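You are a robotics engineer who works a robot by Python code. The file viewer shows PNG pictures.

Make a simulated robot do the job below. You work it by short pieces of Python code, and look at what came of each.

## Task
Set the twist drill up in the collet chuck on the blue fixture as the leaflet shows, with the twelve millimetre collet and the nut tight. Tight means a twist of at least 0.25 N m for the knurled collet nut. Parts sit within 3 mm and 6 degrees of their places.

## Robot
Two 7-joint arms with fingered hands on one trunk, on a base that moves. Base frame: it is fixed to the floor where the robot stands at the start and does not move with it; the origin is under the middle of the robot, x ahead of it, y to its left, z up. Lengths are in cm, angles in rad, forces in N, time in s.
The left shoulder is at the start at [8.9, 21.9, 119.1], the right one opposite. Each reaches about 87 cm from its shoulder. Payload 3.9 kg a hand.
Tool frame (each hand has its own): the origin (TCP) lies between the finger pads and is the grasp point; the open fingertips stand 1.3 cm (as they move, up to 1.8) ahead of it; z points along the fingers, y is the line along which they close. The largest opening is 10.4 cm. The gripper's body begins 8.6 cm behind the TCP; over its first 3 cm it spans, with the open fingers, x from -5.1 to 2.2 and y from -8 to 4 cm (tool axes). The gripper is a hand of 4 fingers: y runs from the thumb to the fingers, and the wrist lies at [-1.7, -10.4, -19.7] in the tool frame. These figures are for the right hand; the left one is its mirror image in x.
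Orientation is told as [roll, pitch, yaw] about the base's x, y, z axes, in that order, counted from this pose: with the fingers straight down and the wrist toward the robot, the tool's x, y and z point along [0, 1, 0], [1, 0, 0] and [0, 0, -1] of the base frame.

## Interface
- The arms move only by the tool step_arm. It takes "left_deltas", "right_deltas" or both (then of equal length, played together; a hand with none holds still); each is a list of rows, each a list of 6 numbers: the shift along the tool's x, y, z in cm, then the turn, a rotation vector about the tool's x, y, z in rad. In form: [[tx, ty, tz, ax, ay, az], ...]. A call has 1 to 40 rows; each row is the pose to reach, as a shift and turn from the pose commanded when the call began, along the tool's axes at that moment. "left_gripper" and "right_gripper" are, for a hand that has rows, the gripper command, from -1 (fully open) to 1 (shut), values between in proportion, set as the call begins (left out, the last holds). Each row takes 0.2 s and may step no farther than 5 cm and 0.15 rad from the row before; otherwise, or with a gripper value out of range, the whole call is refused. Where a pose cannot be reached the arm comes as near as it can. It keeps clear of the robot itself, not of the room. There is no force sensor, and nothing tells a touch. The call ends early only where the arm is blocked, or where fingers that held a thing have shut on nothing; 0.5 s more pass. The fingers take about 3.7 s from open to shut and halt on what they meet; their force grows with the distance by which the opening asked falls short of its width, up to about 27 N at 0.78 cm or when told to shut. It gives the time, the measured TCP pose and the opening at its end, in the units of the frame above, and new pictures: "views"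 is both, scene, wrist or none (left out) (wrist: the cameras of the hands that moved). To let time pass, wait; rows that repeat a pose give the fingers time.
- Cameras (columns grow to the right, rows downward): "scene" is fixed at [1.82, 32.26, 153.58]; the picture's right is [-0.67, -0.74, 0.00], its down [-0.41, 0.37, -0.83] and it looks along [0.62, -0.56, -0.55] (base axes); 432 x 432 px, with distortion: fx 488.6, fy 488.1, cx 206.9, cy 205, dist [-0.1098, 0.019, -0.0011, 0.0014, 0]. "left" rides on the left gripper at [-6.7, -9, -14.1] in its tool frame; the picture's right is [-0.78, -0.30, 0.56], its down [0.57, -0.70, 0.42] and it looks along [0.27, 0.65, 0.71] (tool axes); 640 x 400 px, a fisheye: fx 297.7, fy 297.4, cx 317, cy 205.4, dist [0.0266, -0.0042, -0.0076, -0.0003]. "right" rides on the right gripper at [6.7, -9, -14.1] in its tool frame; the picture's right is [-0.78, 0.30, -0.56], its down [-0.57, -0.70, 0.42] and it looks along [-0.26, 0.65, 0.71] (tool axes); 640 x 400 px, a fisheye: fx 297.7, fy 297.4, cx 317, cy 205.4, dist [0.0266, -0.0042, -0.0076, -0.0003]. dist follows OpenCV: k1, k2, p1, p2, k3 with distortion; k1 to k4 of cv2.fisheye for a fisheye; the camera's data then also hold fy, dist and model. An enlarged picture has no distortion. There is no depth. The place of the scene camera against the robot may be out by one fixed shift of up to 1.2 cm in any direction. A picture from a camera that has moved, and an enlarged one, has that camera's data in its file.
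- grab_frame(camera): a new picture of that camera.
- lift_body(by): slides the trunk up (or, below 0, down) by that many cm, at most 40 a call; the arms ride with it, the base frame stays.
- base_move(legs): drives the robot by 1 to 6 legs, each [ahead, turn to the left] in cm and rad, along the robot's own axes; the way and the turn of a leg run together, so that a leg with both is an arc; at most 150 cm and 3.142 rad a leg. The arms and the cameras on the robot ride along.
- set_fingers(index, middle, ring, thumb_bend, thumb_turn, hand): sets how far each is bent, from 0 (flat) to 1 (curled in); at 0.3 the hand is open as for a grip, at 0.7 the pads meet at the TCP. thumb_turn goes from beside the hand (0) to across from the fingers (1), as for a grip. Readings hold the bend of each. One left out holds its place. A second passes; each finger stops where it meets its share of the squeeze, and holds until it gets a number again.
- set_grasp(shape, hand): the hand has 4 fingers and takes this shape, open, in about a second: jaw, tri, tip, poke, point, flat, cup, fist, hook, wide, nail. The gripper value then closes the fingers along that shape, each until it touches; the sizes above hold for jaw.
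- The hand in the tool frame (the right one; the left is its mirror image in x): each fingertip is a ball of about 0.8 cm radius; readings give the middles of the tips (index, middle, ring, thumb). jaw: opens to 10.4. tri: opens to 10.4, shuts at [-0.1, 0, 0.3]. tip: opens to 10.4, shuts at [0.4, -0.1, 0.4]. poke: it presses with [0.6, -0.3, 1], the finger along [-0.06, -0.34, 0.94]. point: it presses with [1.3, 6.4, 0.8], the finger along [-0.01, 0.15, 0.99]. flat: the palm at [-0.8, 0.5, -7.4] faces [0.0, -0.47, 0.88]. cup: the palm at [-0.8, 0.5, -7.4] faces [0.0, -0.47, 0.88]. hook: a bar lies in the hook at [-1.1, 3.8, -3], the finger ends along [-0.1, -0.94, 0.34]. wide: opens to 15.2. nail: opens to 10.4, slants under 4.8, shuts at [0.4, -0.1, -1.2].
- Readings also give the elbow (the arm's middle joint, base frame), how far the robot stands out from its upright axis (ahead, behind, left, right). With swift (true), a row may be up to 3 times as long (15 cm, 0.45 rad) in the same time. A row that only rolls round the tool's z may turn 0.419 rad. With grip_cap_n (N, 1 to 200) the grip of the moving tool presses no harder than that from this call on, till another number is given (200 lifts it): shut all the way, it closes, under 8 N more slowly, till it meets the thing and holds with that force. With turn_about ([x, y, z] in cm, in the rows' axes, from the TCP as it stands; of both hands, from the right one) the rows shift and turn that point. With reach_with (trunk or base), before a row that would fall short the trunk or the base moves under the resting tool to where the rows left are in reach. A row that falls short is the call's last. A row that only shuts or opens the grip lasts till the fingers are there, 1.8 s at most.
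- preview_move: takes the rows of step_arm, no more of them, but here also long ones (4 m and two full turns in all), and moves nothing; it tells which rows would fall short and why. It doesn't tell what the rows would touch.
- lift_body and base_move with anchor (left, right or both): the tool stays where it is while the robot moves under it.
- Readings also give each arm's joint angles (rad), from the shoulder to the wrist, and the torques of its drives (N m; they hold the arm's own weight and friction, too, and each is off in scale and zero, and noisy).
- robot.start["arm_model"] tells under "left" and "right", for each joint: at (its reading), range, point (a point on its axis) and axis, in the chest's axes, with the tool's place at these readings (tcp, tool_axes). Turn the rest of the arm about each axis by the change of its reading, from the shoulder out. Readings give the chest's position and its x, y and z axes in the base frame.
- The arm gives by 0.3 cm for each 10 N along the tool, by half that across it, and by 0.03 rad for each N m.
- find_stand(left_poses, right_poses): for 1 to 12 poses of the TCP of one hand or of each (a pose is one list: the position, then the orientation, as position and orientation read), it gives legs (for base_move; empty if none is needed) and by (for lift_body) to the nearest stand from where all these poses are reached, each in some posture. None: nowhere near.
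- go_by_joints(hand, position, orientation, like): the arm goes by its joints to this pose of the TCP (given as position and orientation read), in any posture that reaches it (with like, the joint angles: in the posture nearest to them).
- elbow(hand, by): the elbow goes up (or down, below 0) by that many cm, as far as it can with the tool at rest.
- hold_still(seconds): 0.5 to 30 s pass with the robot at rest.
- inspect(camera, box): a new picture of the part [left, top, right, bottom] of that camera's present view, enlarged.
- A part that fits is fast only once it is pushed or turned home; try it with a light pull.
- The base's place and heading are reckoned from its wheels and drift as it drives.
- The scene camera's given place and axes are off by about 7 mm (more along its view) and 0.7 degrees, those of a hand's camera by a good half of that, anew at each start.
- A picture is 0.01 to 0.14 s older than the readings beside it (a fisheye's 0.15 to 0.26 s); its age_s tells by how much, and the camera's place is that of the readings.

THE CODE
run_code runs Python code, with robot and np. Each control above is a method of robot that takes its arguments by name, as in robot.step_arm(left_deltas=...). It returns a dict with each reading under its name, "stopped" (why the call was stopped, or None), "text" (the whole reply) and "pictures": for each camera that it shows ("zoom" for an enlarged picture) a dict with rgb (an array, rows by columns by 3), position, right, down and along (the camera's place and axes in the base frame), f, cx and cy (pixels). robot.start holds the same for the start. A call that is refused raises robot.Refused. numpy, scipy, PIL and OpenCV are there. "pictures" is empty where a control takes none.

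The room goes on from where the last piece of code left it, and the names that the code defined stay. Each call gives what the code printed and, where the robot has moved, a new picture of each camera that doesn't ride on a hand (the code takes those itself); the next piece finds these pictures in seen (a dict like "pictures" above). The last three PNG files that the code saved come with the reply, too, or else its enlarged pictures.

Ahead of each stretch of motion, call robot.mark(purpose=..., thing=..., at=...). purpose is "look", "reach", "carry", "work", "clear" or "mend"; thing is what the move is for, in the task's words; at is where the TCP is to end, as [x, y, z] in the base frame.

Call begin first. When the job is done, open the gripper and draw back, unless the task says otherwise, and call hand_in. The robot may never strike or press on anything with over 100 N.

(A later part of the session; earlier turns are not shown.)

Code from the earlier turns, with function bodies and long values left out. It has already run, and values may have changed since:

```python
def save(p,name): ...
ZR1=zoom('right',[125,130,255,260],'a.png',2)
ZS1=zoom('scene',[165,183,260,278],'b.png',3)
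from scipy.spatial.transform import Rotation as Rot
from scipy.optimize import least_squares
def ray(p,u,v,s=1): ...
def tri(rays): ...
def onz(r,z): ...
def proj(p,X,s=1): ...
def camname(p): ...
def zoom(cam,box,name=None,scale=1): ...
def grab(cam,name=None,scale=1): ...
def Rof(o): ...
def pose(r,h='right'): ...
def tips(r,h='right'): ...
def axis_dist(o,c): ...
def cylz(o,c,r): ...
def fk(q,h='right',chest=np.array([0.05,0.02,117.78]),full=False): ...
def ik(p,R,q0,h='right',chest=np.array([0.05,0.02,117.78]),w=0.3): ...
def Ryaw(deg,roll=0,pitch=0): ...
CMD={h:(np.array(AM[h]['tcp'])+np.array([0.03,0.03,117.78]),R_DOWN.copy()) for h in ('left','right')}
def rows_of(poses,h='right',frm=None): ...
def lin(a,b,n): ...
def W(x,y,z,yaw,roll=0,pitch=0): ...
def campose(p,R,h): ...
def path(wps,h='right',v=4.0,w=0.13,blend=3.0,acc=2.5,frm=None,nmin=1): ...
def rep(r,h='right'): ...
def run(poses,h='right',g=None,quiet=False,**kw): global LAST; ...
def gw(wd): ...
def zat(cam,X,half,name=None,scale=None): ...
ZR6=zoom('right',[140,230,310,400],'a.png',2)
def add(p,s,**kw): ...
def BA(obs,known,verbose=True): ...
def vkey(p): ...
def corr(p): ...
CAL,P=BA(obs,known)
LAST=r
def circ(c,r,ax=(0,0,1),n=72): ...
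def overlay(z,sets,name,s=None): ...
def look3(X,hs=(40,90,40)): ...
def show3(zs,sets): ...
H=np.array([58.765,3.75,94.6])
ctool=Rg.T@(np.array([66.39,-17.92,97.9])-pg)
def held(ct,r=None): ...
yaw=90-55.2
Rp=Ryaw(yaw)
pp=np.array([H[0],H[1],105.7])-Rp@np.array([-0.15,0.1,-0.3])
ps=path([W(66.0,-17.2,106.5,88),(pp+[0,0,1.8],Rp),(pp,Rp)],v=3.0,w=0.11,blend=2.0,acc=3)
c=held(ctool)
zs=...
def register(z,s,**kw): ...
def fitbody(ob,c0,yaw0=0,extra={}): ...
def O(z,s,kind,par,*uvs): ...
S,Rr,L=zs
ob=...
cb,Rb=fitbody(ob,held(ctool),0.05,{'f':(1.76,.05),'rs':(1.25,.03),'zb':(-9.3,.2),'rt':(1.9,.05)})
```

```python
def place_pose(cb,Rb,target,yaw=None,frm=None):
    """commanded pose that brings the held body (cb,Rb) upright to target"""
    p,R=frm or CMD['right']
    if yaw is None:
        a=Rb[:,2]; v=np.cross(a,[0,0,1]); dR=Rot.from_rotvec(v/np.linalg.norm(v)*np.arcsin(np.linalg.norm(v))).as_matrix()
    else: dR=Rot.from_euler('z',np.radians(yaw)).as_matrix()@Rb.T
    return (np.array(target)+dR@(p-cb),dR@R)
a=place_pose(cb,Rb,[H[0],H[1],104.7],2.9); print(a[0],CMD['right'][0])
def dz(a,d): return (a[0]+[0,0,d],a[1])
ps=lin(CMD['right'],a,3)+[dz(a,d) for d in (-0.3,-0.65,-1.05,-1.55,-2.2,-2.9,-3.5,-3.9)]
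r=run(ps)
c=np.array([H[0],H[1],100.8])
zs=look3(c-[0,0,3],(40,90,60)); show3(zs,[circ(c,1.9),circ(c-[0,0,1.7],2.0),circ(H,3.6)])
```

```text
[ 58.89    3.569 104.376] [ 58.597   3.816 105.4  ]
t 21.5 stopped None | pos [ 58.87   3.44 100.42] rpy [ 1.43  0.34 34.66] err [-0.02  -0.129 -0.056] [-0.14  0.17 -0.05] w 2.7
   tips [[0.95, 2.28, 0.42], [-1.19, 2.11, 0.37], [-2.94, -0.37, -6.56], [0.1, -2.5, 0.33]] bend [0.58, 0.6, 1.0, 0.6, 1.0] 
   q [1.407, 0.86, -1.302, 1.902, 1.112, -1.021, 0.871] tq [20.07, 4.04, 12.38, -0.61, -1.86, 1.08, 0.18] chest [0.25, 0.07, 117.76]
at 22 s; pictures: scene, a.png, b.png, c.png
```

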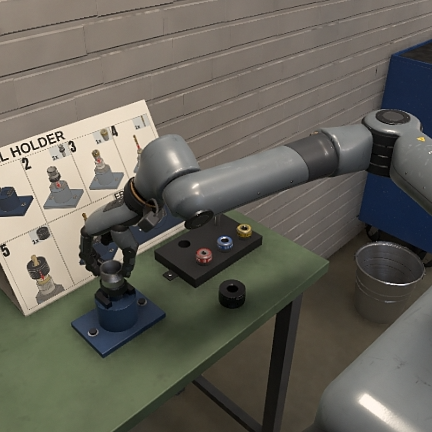

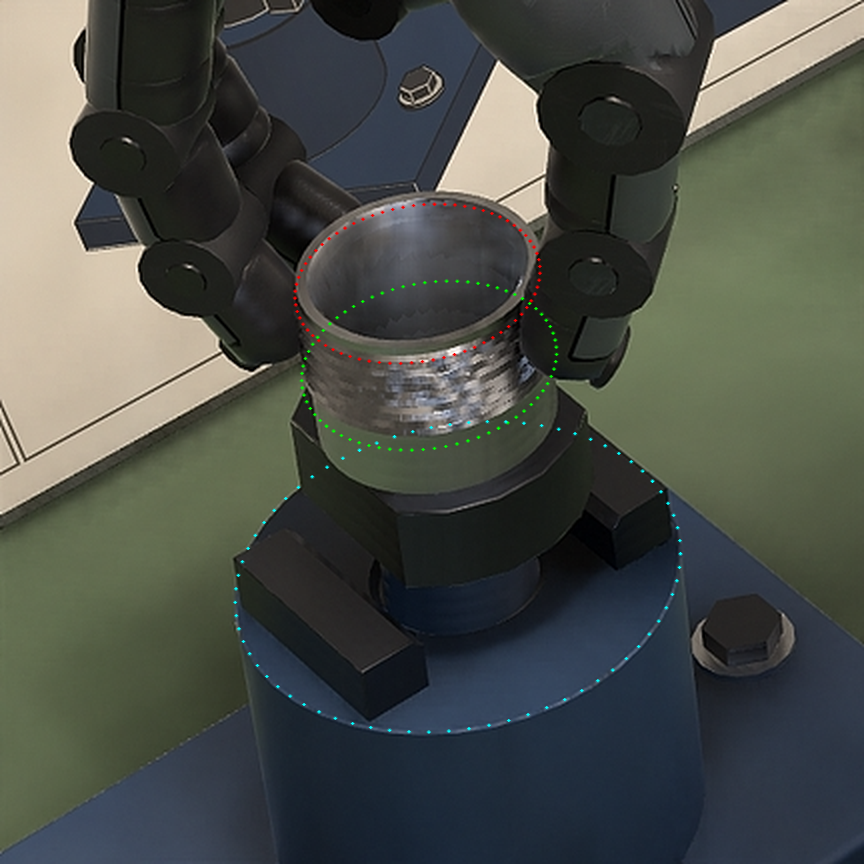

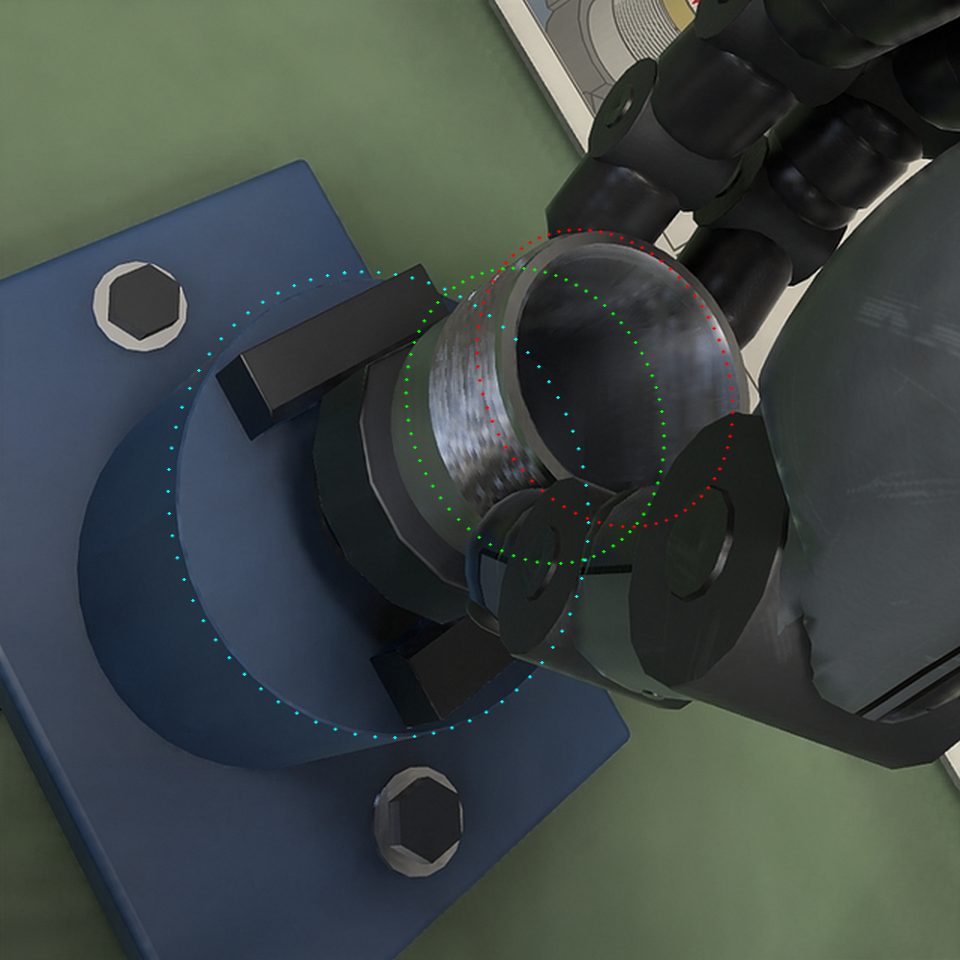

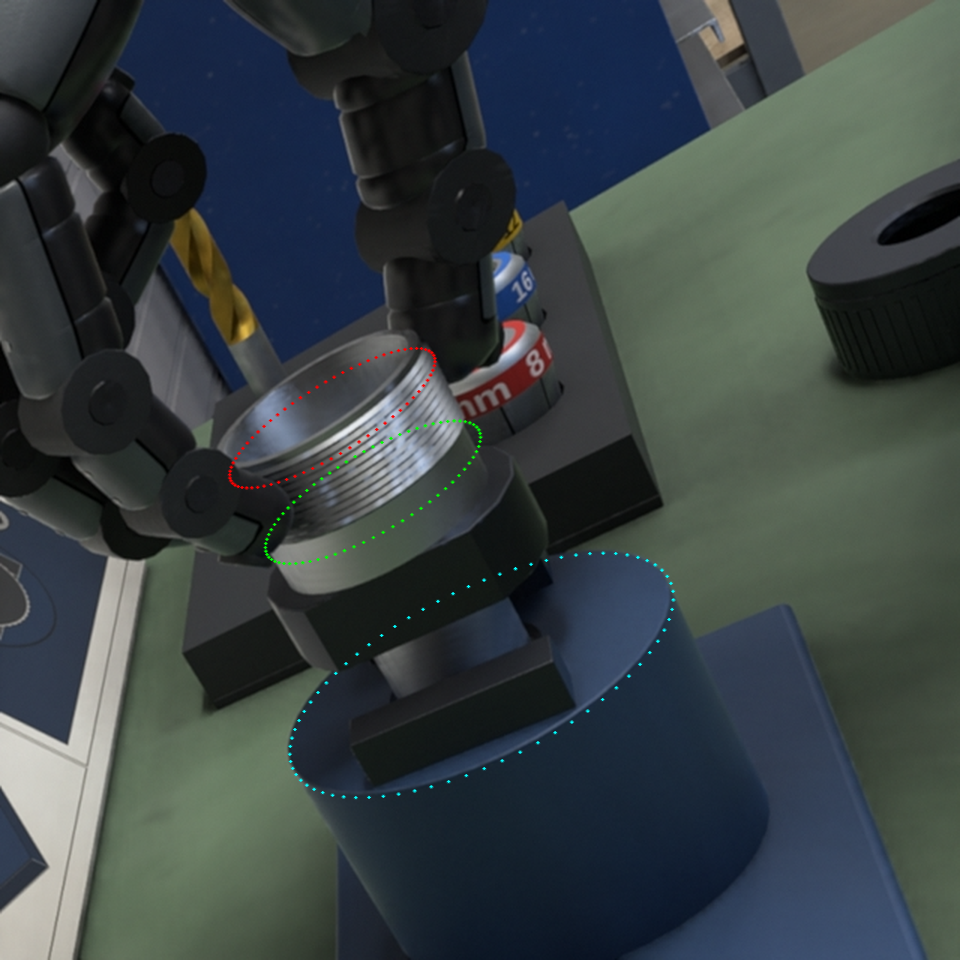

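```python
zs=(zat('scene',[58.8,3.8,98],36,'a.png',3),zat('right',[58.8,3.8,98],80,'b.png',2),zat('left',[58.8,3.8,98],50,'c.png',2))
```

```text
at 22 s; pictures: a.png, b.png, c.png
```

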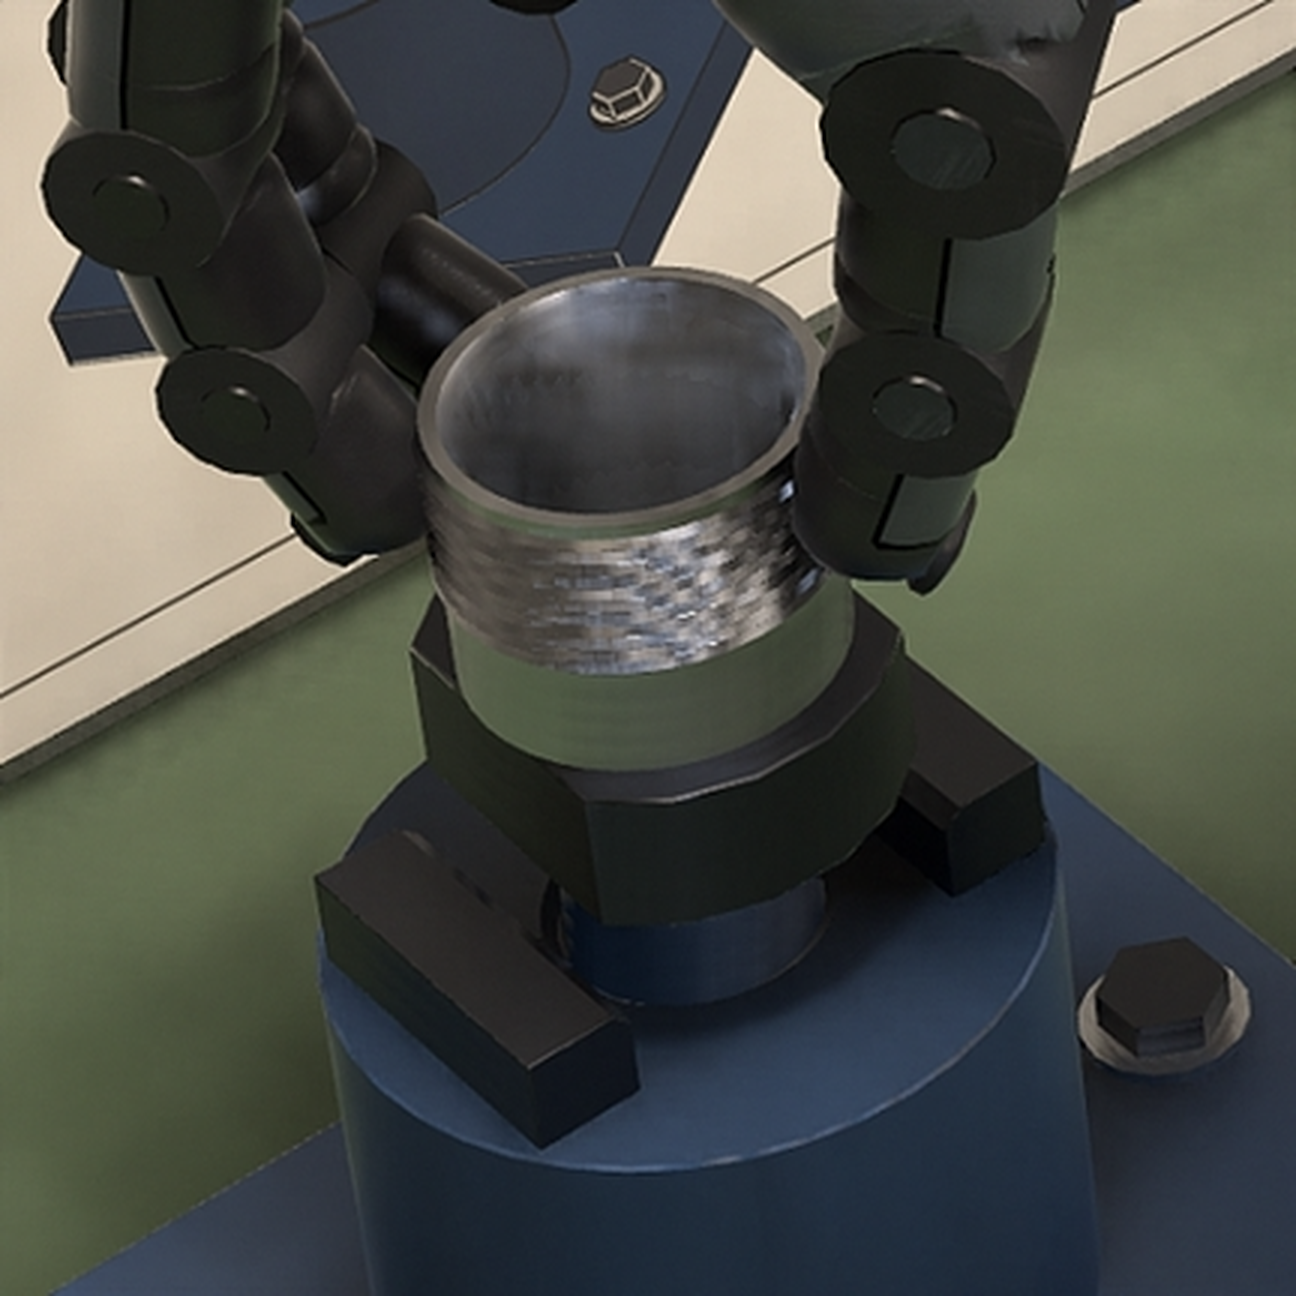

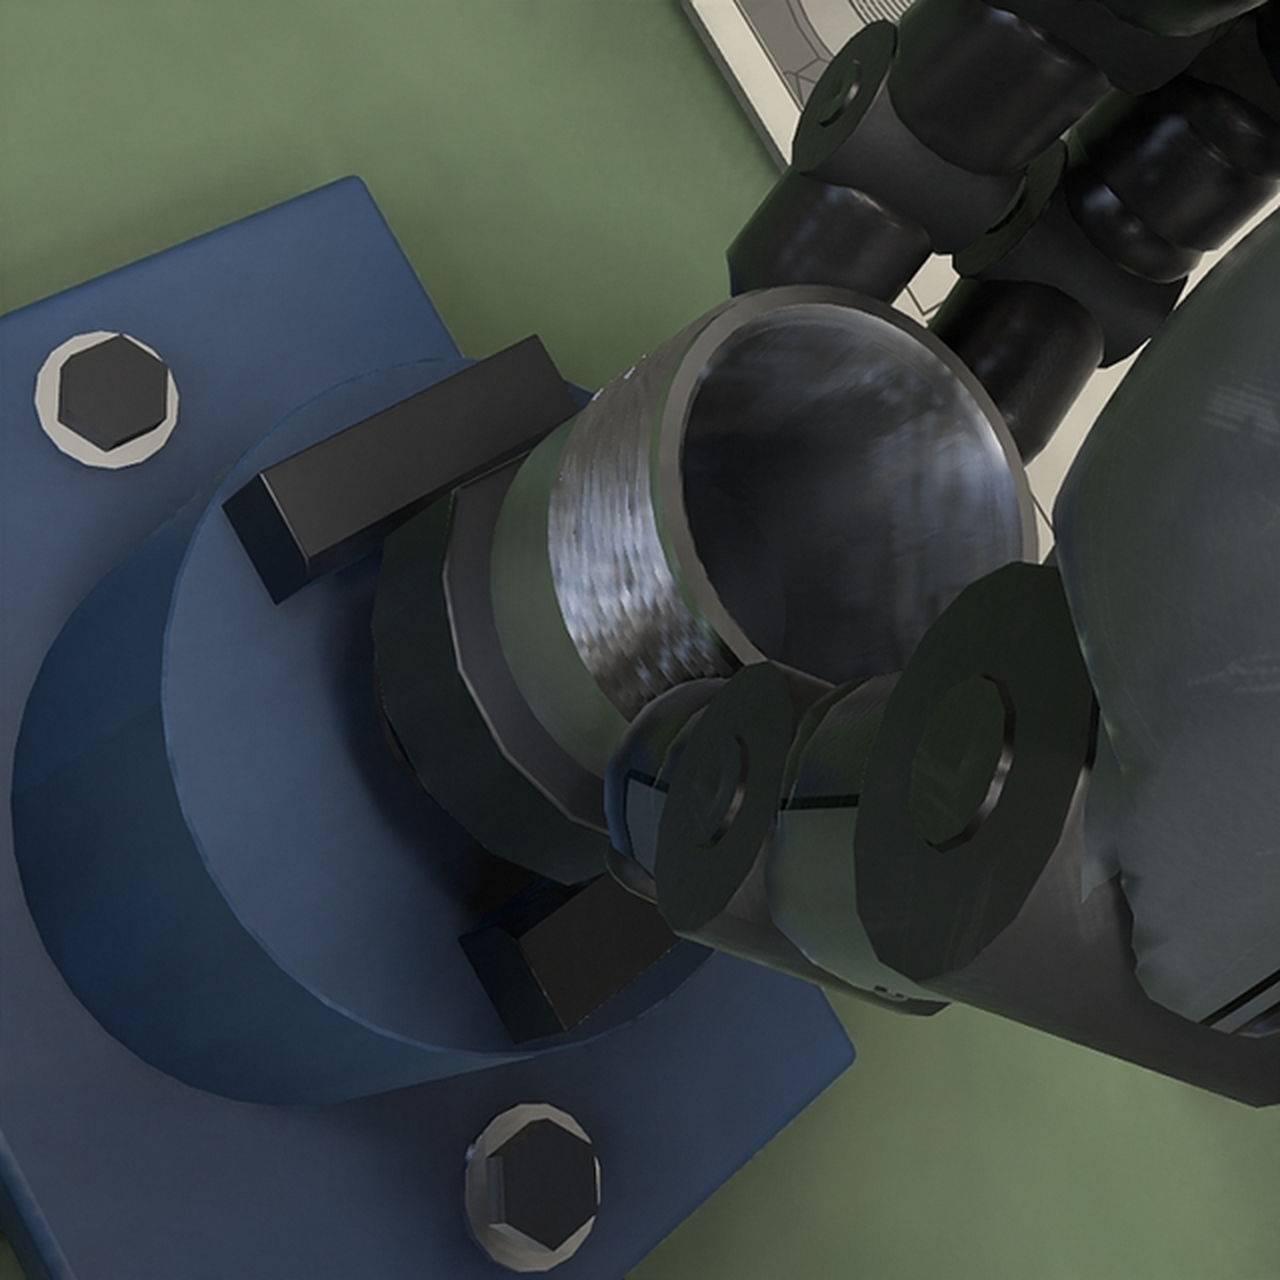

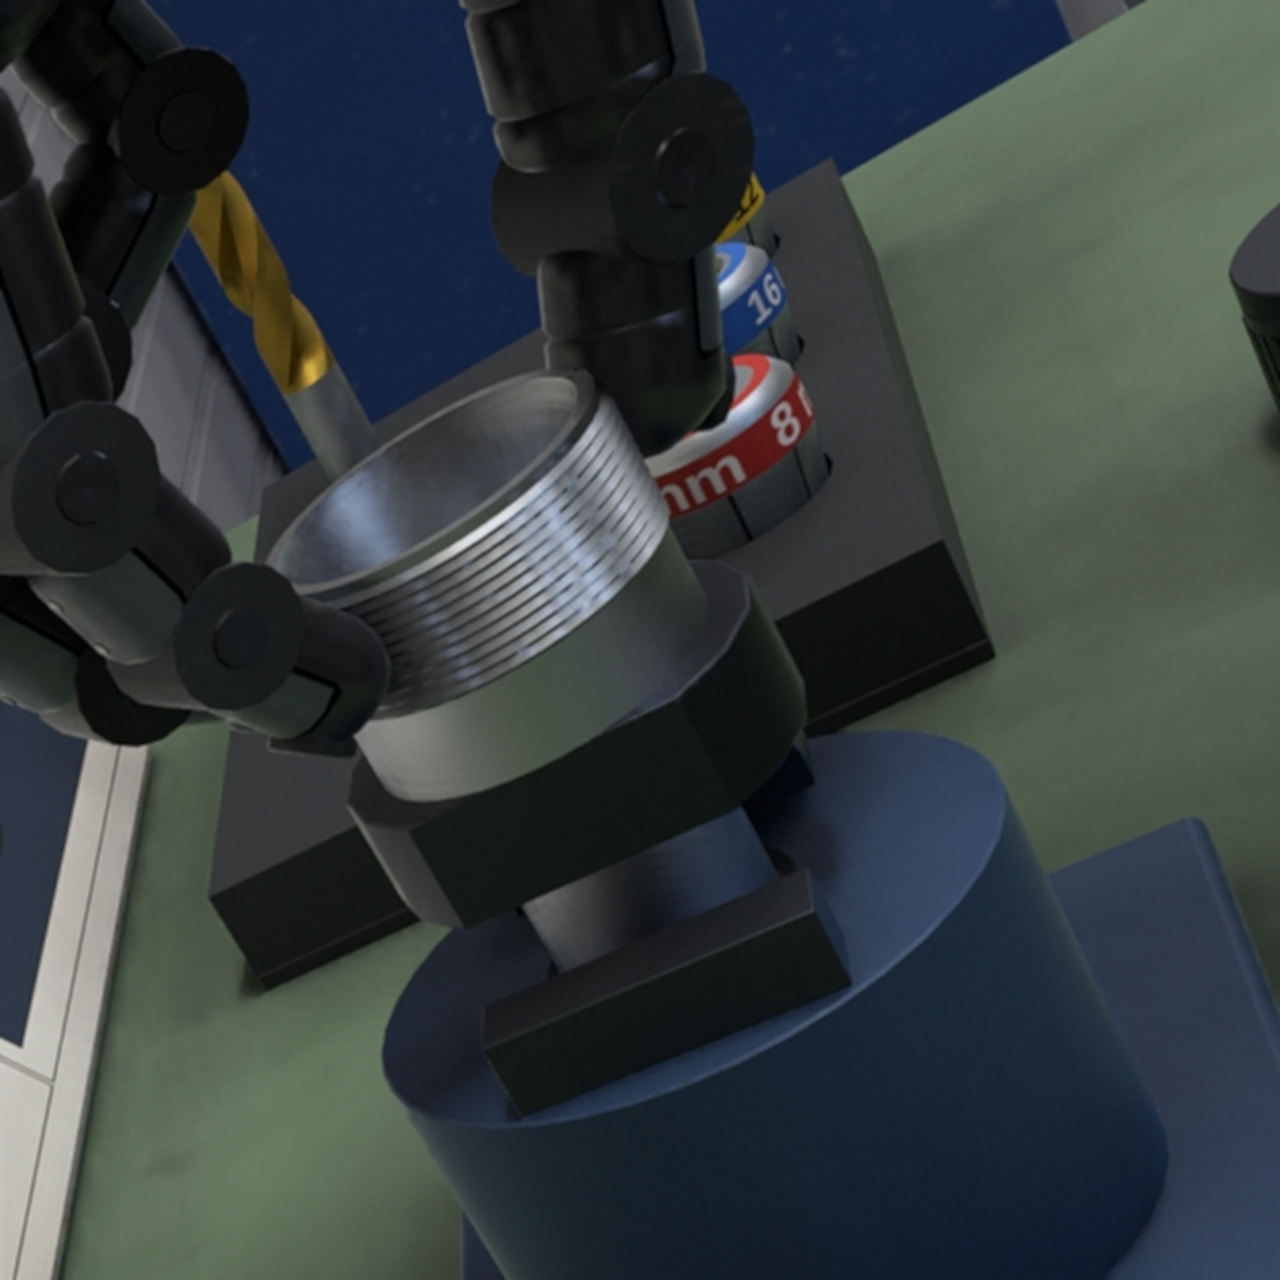

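```python
S,Rr,L=zs
register(Rr,2,boltR=(550,1184),boltL=(113,391),lugR_out_near=(565,1031),lugL_out_near=(263,473),lugL_out_far=(536,334))
register(L,2,lugL_out_near=(813,908),lugL_out_far=(485,1049),trayNL=(943,541),trayFL=(209,896),trayNR=(830,158))
ob=O(S,3,'pt',(1.5,'f',-3.02),(412,649))+O(S,3,'pt',(-1.5,'f',-3.02),(585,801))+O(S,3,'pt',(1.5,'f',-4.52),(427,762))+O(S,3,'pt',(-1.5,'f',-4.52),(601,921))
ob+=O(L,2,'pt',(1.5,'f',-3.02),(408,828))+O(L,2,'pt',(-1.5,'f',-3.02),(679,696))+O(L,2,'pt',(1.5,'f',-4.52),(466,927))+O(L,2,'pt',(-1.5,'f',-4.52),(738,806))+O(Rr,2,'pt',(-1.5,'f',-3.02),(454,490))
ob+=O(S,3,'sil','rs',(825,895))+O(L,2,'sil','rs',(528,912),(560,966),(748,816),(776,868))
ob+=O(S,3,'circ',(0,'rt'),(655,266),(418,422))+O(Rr,2,'circ',(0,'rt'),(812,284),(1039,548))+O(L,2,'circ',(0,'rt'),(400,435),(565,370))
cb,Rb=fitbody(ob,held(ctool),0.05,{'f':(1.8,.02),'rs':(1.25,.02),'rt':(1.915,.02)})
```

```text
reg ('right', 47.9, 3.74, 114.78) [-0.119 -0.109 -0.341] [1.035 3.895 0.532] res [ 0.5  1.5  1.5 -2.4  1.2 -0.3 -2.7  0.2 -0.3  0.7]
reg ('left', 51.2, 36.79, 113.02) [ 0.004  0.123 -0.012] [-0.678  1.329 -0.894] res [ 1.   1.  -0.9 -0.1 -1.1 -1.6  0.4  0.2  0.5  0.6]
c [ 58.818   3.712 101.087] [0.021 0.023 0.019] tilt x,y,yaw deg [-0.124  0.268  1.889] [0.309 0.227 0.316] {'f': 1.811, 'rs': 1.251, 'rt': 1.881} 
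res [ 1.1  5.5 -1.7  0.3  1.9 -0.7  1.4  2.5  0.2  1.9  2.6  0.5 -2.2 -1.3  1.5 -3.9 -0.9  0.5 -1.2 -1.1  1.6 -0.9 -0.1 -0.   0.1  0.1  0.1  0.5  0.2 -0.4 -0.4
  0.1 -3.5 -1.3  0.8  0.5  2.5 -1.   0.6  0.  -1.7]
at 22 s; pictures: none, as the robot has not moved
```

```python
p,R=CMD['right']; a=(p+[-0.03,0.03,0],Rot.from_euler('z',np.radians(0.8)).as_matrix()@R)
r=run([dz(a,d) for d in (-0.3,-0.7,-1.05,-1.4,-1.75,-2.0,-2.15,-2.15)])
c=np.array([H[0],H[1],99.12])
zs=look3(c-[0,0,2],(36,80,50)); show3(zs,[circ(c,1.9),circ(c-[0,0,1.7],2.0),circ(H,3.6)])
```

```text
t 23.2 stopped None | pos [58.87  3.65 98.67] rpy [ 1.43  0.11 35.41] err [0.01  0.051 0.344] [-0.01 -0.02 -0.1 ] w 2.71
   tips [[0.95, 2.28, 0.42], [-1.19, 2.11, 0.37], [-2.94, -0.37, -6.56], [0.1, -2.5, 0.33]] bend [0.58, 0.6, 1.0, 0.6, 1.0] 
   q [1.389, 0.853, -1.333, 1.895, 1.08, -0.981, 0.871] tq [16.16, 3.44, 7.95, -0.91, -0.68, 0.27, 0.03] chest [0.06, -0.0, 117.89]
at 23 s; pictures: scene, a.png, b.png, c.png
```

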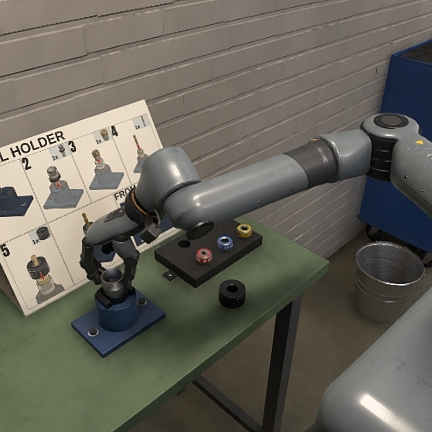

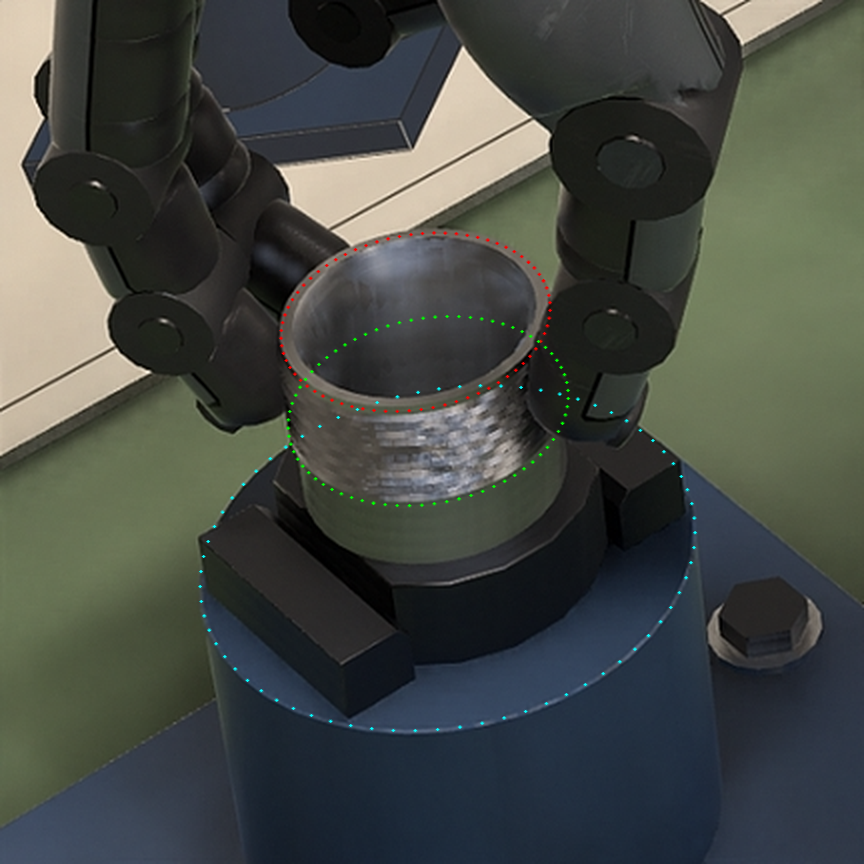

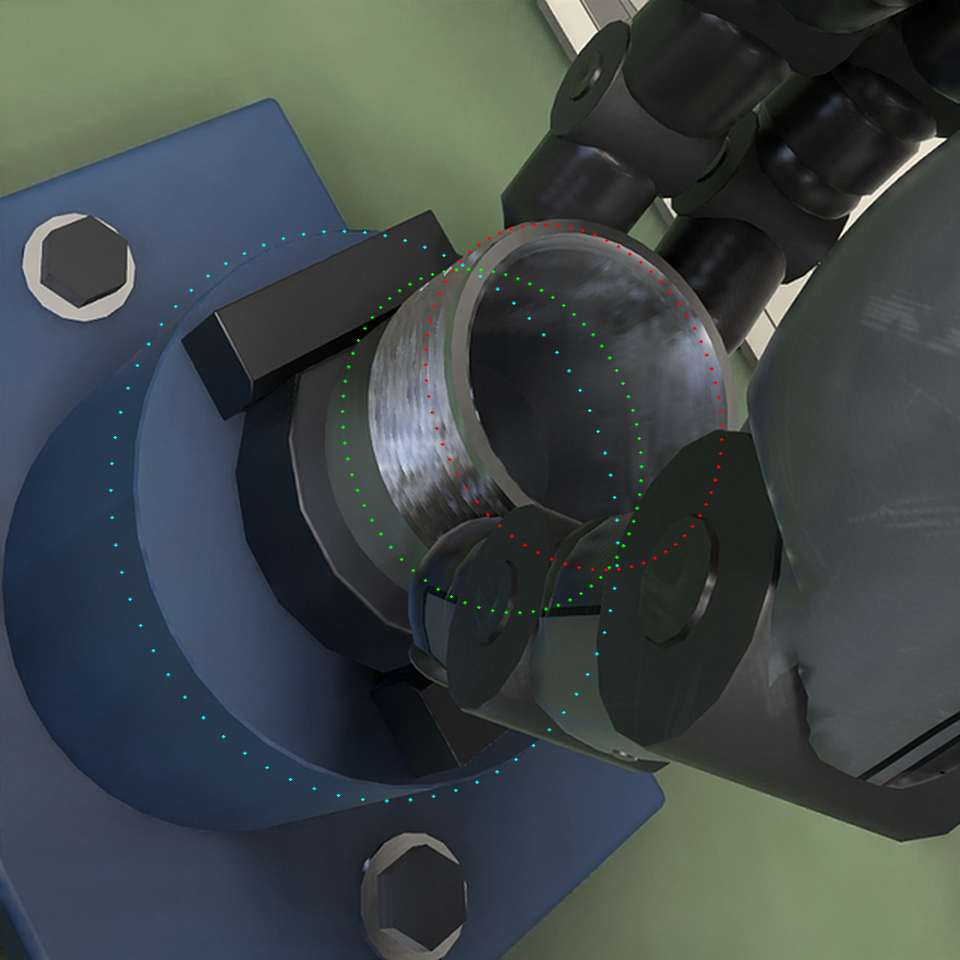

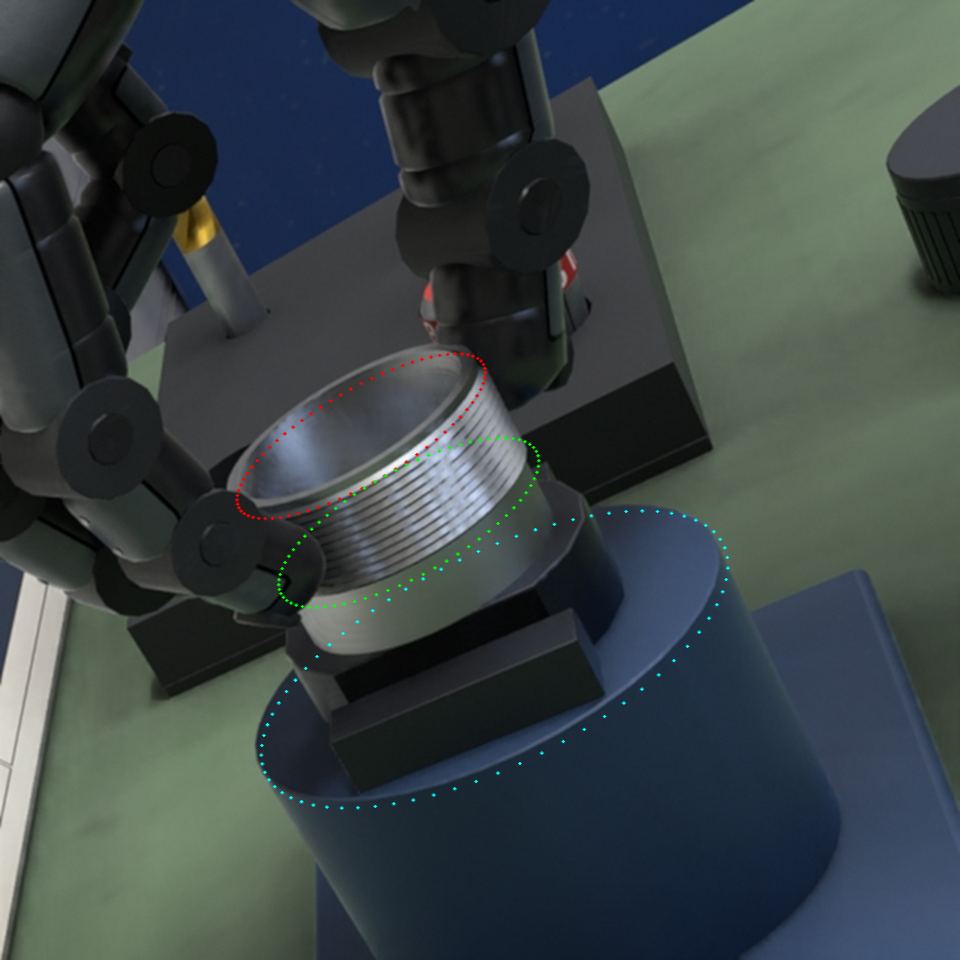

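```python
robot.mark(purpose='clear',thing='collet chuck',at=[58.85,3.65,102])
r=run([CMD['right']],g=gw(4.7))
robot.mark(purpose='reach',thing='twelve millimetre collet',at=[59.95,-29.35,92.2])
ps=path([W(58.85,3.65,103,36),W(58.8,-17,101.5,88),W(59.93,-29.35,98,93),W(59.93,-29.35,94.4,93)],v=3.8,w=0.13,blend=2.2,acc=3)
print(len(ps),[p[0].round(1).tolist() for p in ps]); pv=robot.preview_move(right_deltas=rows_of(ps))['text']; print(pv)
if 'every row' in pv and r['right_width']>4.3:
    r=run(ps)
    c=P['yellow']; zs=look3(c+[0,0,1],(36,80,35)); show3(zs,[circ(c,1.35),circ(P['blue'],1.35)])
```

```text
t 24.5 stopped None | pos [58.82  3.43 98.26] rpy [ 1.38  0.29 35.47] err [-0.04  -0.169 -0.066] [-0.15  0.08 -0.05] w 4.61
   tips [[1.01, 3.2, 0.4], [-1.1, 3.07, 0.4], [-3.05, -0.74, -5.65], [0.05, -3.26, 0.29]] bend [0.51, 0.52, 0.96, 0.52, 1.0] 
   q [1.384, 0.853, -1.335, 1.897, 1.077, -0.981, 0.873] tq [17.54, 3.84, 9.69, -0.56, -1.17, 0.54, 0.04] chest [0.09, -0.0, 117.88]
16 [[58.9, 3.6, 98.9], [58.9, 3.6, 100.7], [58.8, 2.4, 102.9], [58.8, -0.3, 102.7], [58.8, -3.1, 102.5], [58.8, -5.8, 102.3], [58.8, -8.5, 102.1], [58.8, -11.3, 101.9], [58.8, -14.0, 101.7], [58.8, -17.1, 101.4], [59.1, -20.4, 100.5], [59.4, -23.8, 99.6], [59.7, -27.2, 98.6], [59.9, -29.2, 96.7], [59.9, -29.3, 95.0], [59.9, -29.3, 94.4]]
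every row is in reach
right fingertips at the last pose, as now bent (base frame): [[58.8, -26.2, 94.0], [60.9, -26.2, 94.0], [63.0, -29.9, 100.0], [60.0, -32.6, 94.1]]
t 28.1 stopped None | pos [ 59.89 -29.4   94.42] rpy [-0.06  0.   93.11] err [-0.04 -0.05  0.02] [ 0.   -0.06  0.11] w 4.69
   tips [[1.01, 3.2, 0.4], [-1.1, 3.07, 0.4], [-3.02, -0.72, -5.42], [0.05, -3.26, 0.29]] bend [0.51, 0.52, 0.95, 0.52, 1.0] 
   q [1.098, 1.199, -1.005, 1.344, 2.152, -1.391, -1.321] tq [16.58, 7.31, 8.76, -0.09, -0.03, 0.2, 0.08] chest [0.13, -0.08, 117.81]
at 28 s; pictures: scene, a.png, b.png, c.png
```

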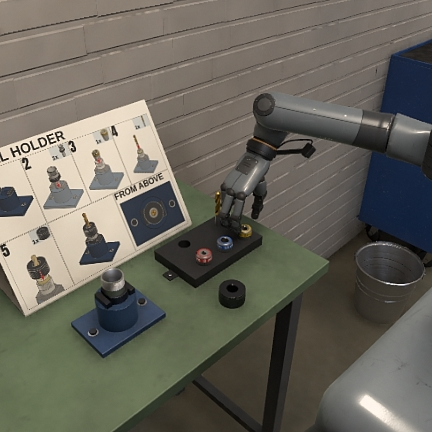

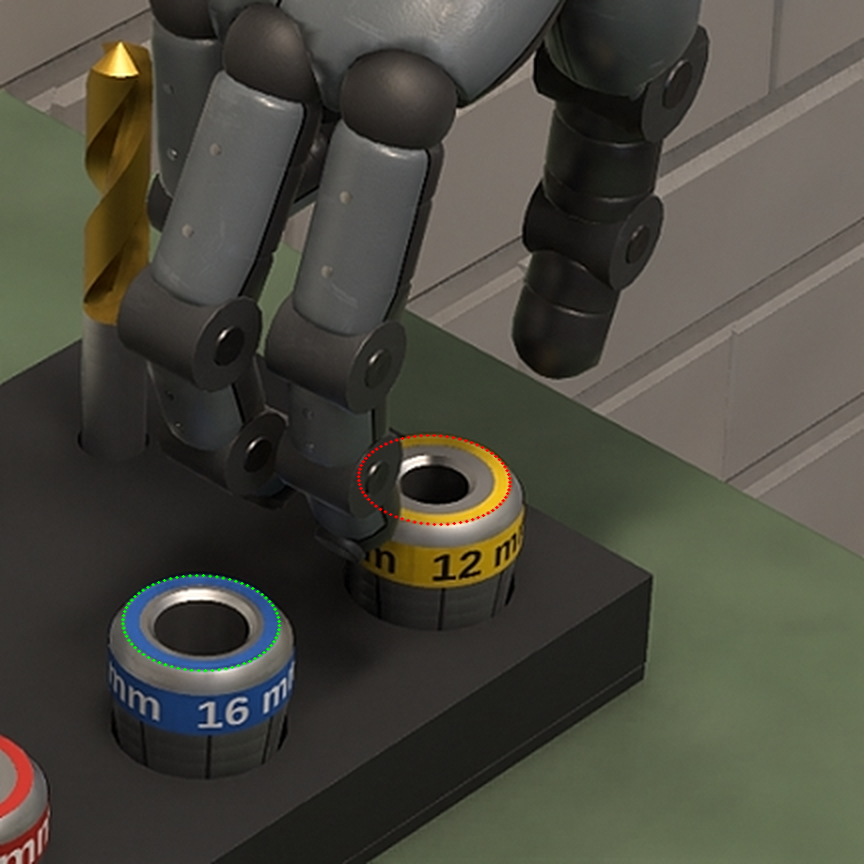

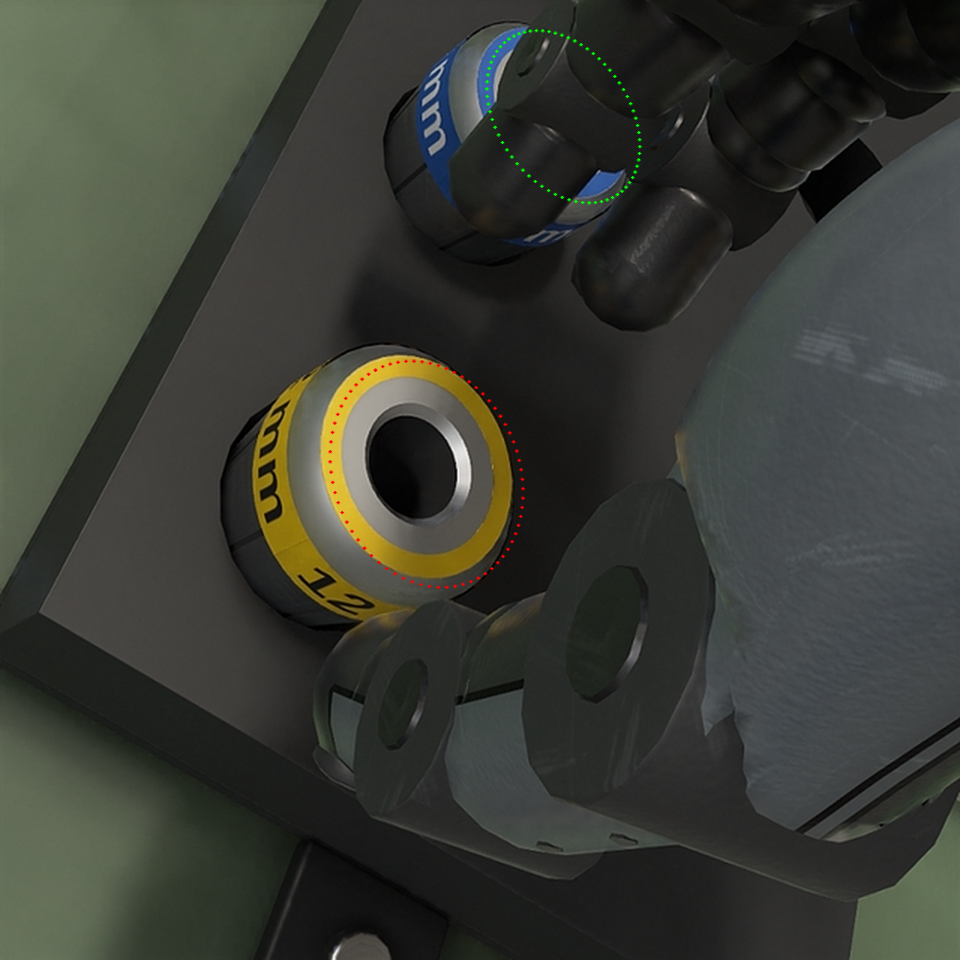

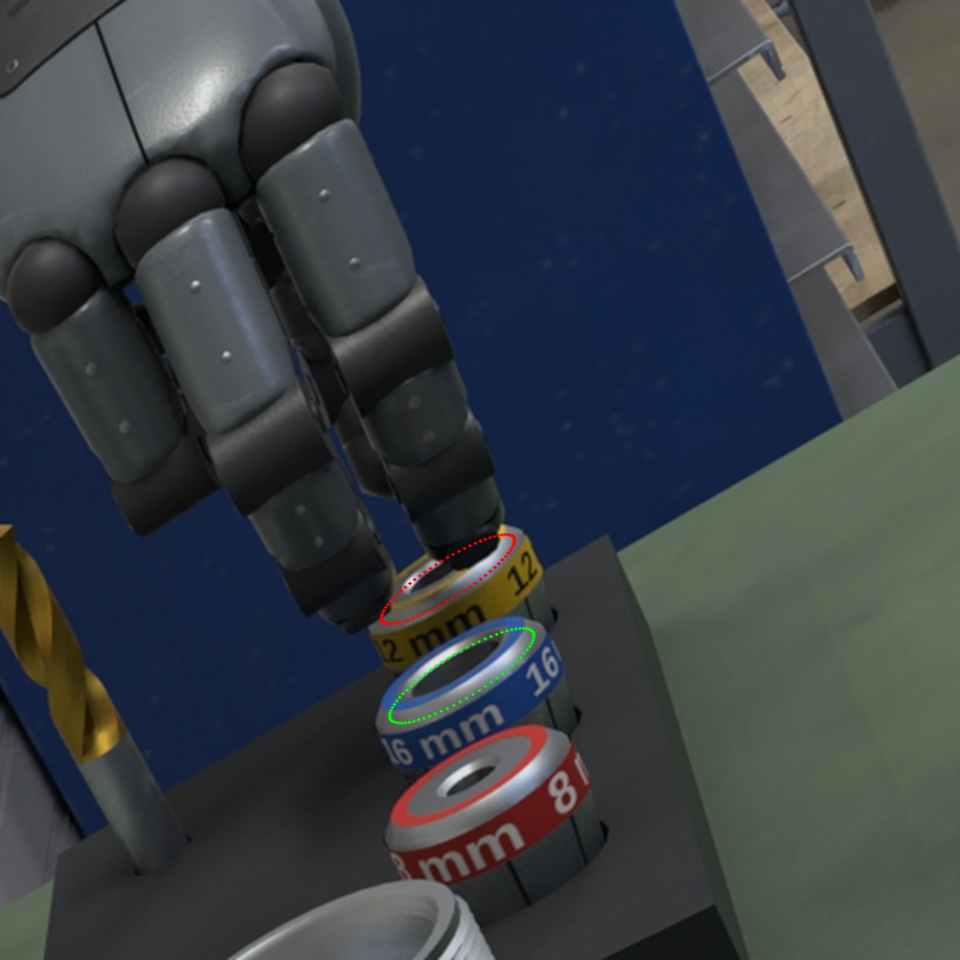

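```python
from scipy.ndimage import map_coordinates, gaussian_filter
def chan(z,kind):
    a=z['rgb'].astype(float)
    if kind=='y': g=(a[...,0]+a[...,1])/2-a[...,2]
    else: g=a.mean(2)
    return gaussian_filter(g,0.7)
def edges_circle(z,c,r,kind,sign,rng=8,ax=(0,0,1),n=48,thr=6):
    g=chan(z,kind); zc=corr(z); uv=proj(zc,circ(c,r,ax,n)); t=np.roll(uv,-1,0)-np.roll(uv,1,0); nn=np.c_[t[:,1],-t[:,0]]; nn/=np.linalg.norm(nn,axis=1)[:,None]
    nn*=np.sign(((uv-uv.mean(0))*nn).sum(1))[:,None]; s=np.arange(-rng,rng+.01,0.25); out=[]
    for p,m in zip(uv,nn):
        q=p+s[:,None]*m; v=np.gradient(map_coordinates(g,[q[:,1],q[:,0]],order=3,mode='nearest',prefilter=False),0.25)*sign; i=v.argmax()
        if v[i]>thr and 0<i<len(s)-1: out.append(q[i])
    return np.array(out)
def ring(z,c,r,fixz=None):
    """fit yellow ring's inner edge; returns centre (and radius if fixz)"""
    c=np.array(c,float)
    for rg_ in (12,5,3):
        uv=edges_circle(z,c,r,'y',+1,rg_); rs=[ray(corr(z),*p) for p in uv]
        def f(x):
            cc,rr=(np.r_[x[:2],fixz],x[2]) if fixz else (x,r)
            return np.array([np.linalg.norm(onz(a,cc[2])-cc)-rr for a in rs])/0.01
        s=least_squares(f,np.r_[c[:2],r] if fixz else c,loss='cauchy')
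        if fixz: c=np.r_[s.x[:2],fixz]; r=s.x[2]
        else: c=s.x
    return c,r,len(uv),np.median(abs(s.fun))
print(ring(ZR6,P['yellow'],1.05,92.55)); print(ring(ZR1,P['yellow'],1.05,92.55)); print(ring(ZS1,P['yellow'],1.05,92.55))
RY=ring(ZR6,P['yellow'],1.05,92.55)[1]
zr=zat('right',P['yellow'],60); c,_,n,e=ring(zr,P['yellow'],RY); print(c,n,e)
print('on z 92.55:',ring(zr,c,RY,92.55))
T=tips(LAST); z=zat('scene',P['yellow']+[0,0,1],36); overlay(z,[circ(t,0.75,t-corr(z)['position'],36) for t in T[[0,1,3]]],'a.png');
```

```text
(array([ 60.005, -29.27 ,  92.55 ]), np.float64(1.077292613892021), 48, np.float64(0.26985858152909215))
(array([ 60.009, -29.265,  92.55 ]), np.float64(1.0725676565626752), 48, np.float64(0.160581635397139))
(array([ 60.009, -29.282,  92.55 ]), np.float64(1.066518937933578), 48, np.float64(0.37901337700742))
[ 59.942 -29.126  92.303] 48 0.17066758412306315
on z 92.55: (array([ 59.842, -29.274,  92.55 ]), np.float64(1.0607292071782035), 48, np.float64(0.19314198916891012))
at 28 s; pictures: a.png
```

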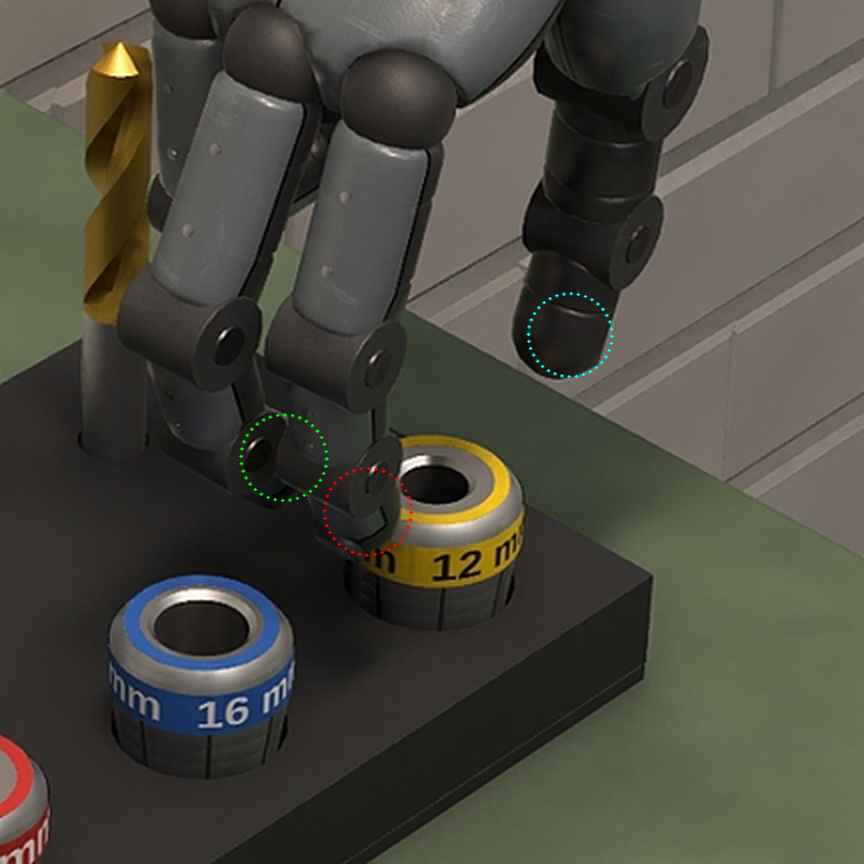

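```python
g=W(59.85,-29.29,92.13,93)
r=run(path([g],v=1.0,acc=2))
r=run([g]*5,g=1,grip_cap_n=12)
print(tips(r))
c=P['yellow']; zs=look3(c+[0,0,0],(36,80,35)); show3(zs,[circ(c,1.35),circ(P['blue'],1.35)])
```

```text
t 29.6 stopped None | pos [ 59.88 -29.3   92.3 ] rpy [-0.11 -0.11 92.82] err [ 0.03 -0.01  0.17] [ 0.12 -0.11 -0.18] w 4.67
   tips [[1.01, 3.2, 0.4], [-1.1, 3.07, 0.4], [-3.02, -0.72, -5.42], [0.05, -3.26, 0.29]] bend [0.51, 0.52, 0.95, 0.52, 1.0] 
   q [1.065, 1.178, -1.007, 1.333, 2.136, -1.36, -1.34] tq [15.08, 7.13, 7.21, 0.34, 0.32, -0.47, 0.03] chest [0.15, -0.1, 117.81]
t 31.8 stopped None | pos [ 59.83 -29.33  92.19] rpy [ 0.   -0.06 93.16] err [-0.02 -0.04  0.06] [0.06 0.   0.16] w 2.09
   tips [[0.75, 1.67, 0.48], [-1.15, 1.65, 0.31], [-2.98, -0.77, -6.18], [-0.08, -2.28, 0.3]] bend [0.62, 0.63, 1.0, 0.6, 1.0] 
   q [1.065, 1.176, -1.009, 1.335, 2.133, -1.361, -1.342] tq [17.37, 7.03, 8.5, -0.21, 0.08, 0.16, 0.03] chest [0.14, -0.1, 117.81]
[[ 58.989 -27.703  91.712]
 [ 60.887 -27.619  91.882]
 [ 62.848 -29.941  98.369]
 [ 60.036 -31.602  91.888]]
at 32 s; pictures: scene, a.png, b.png, c.png
```

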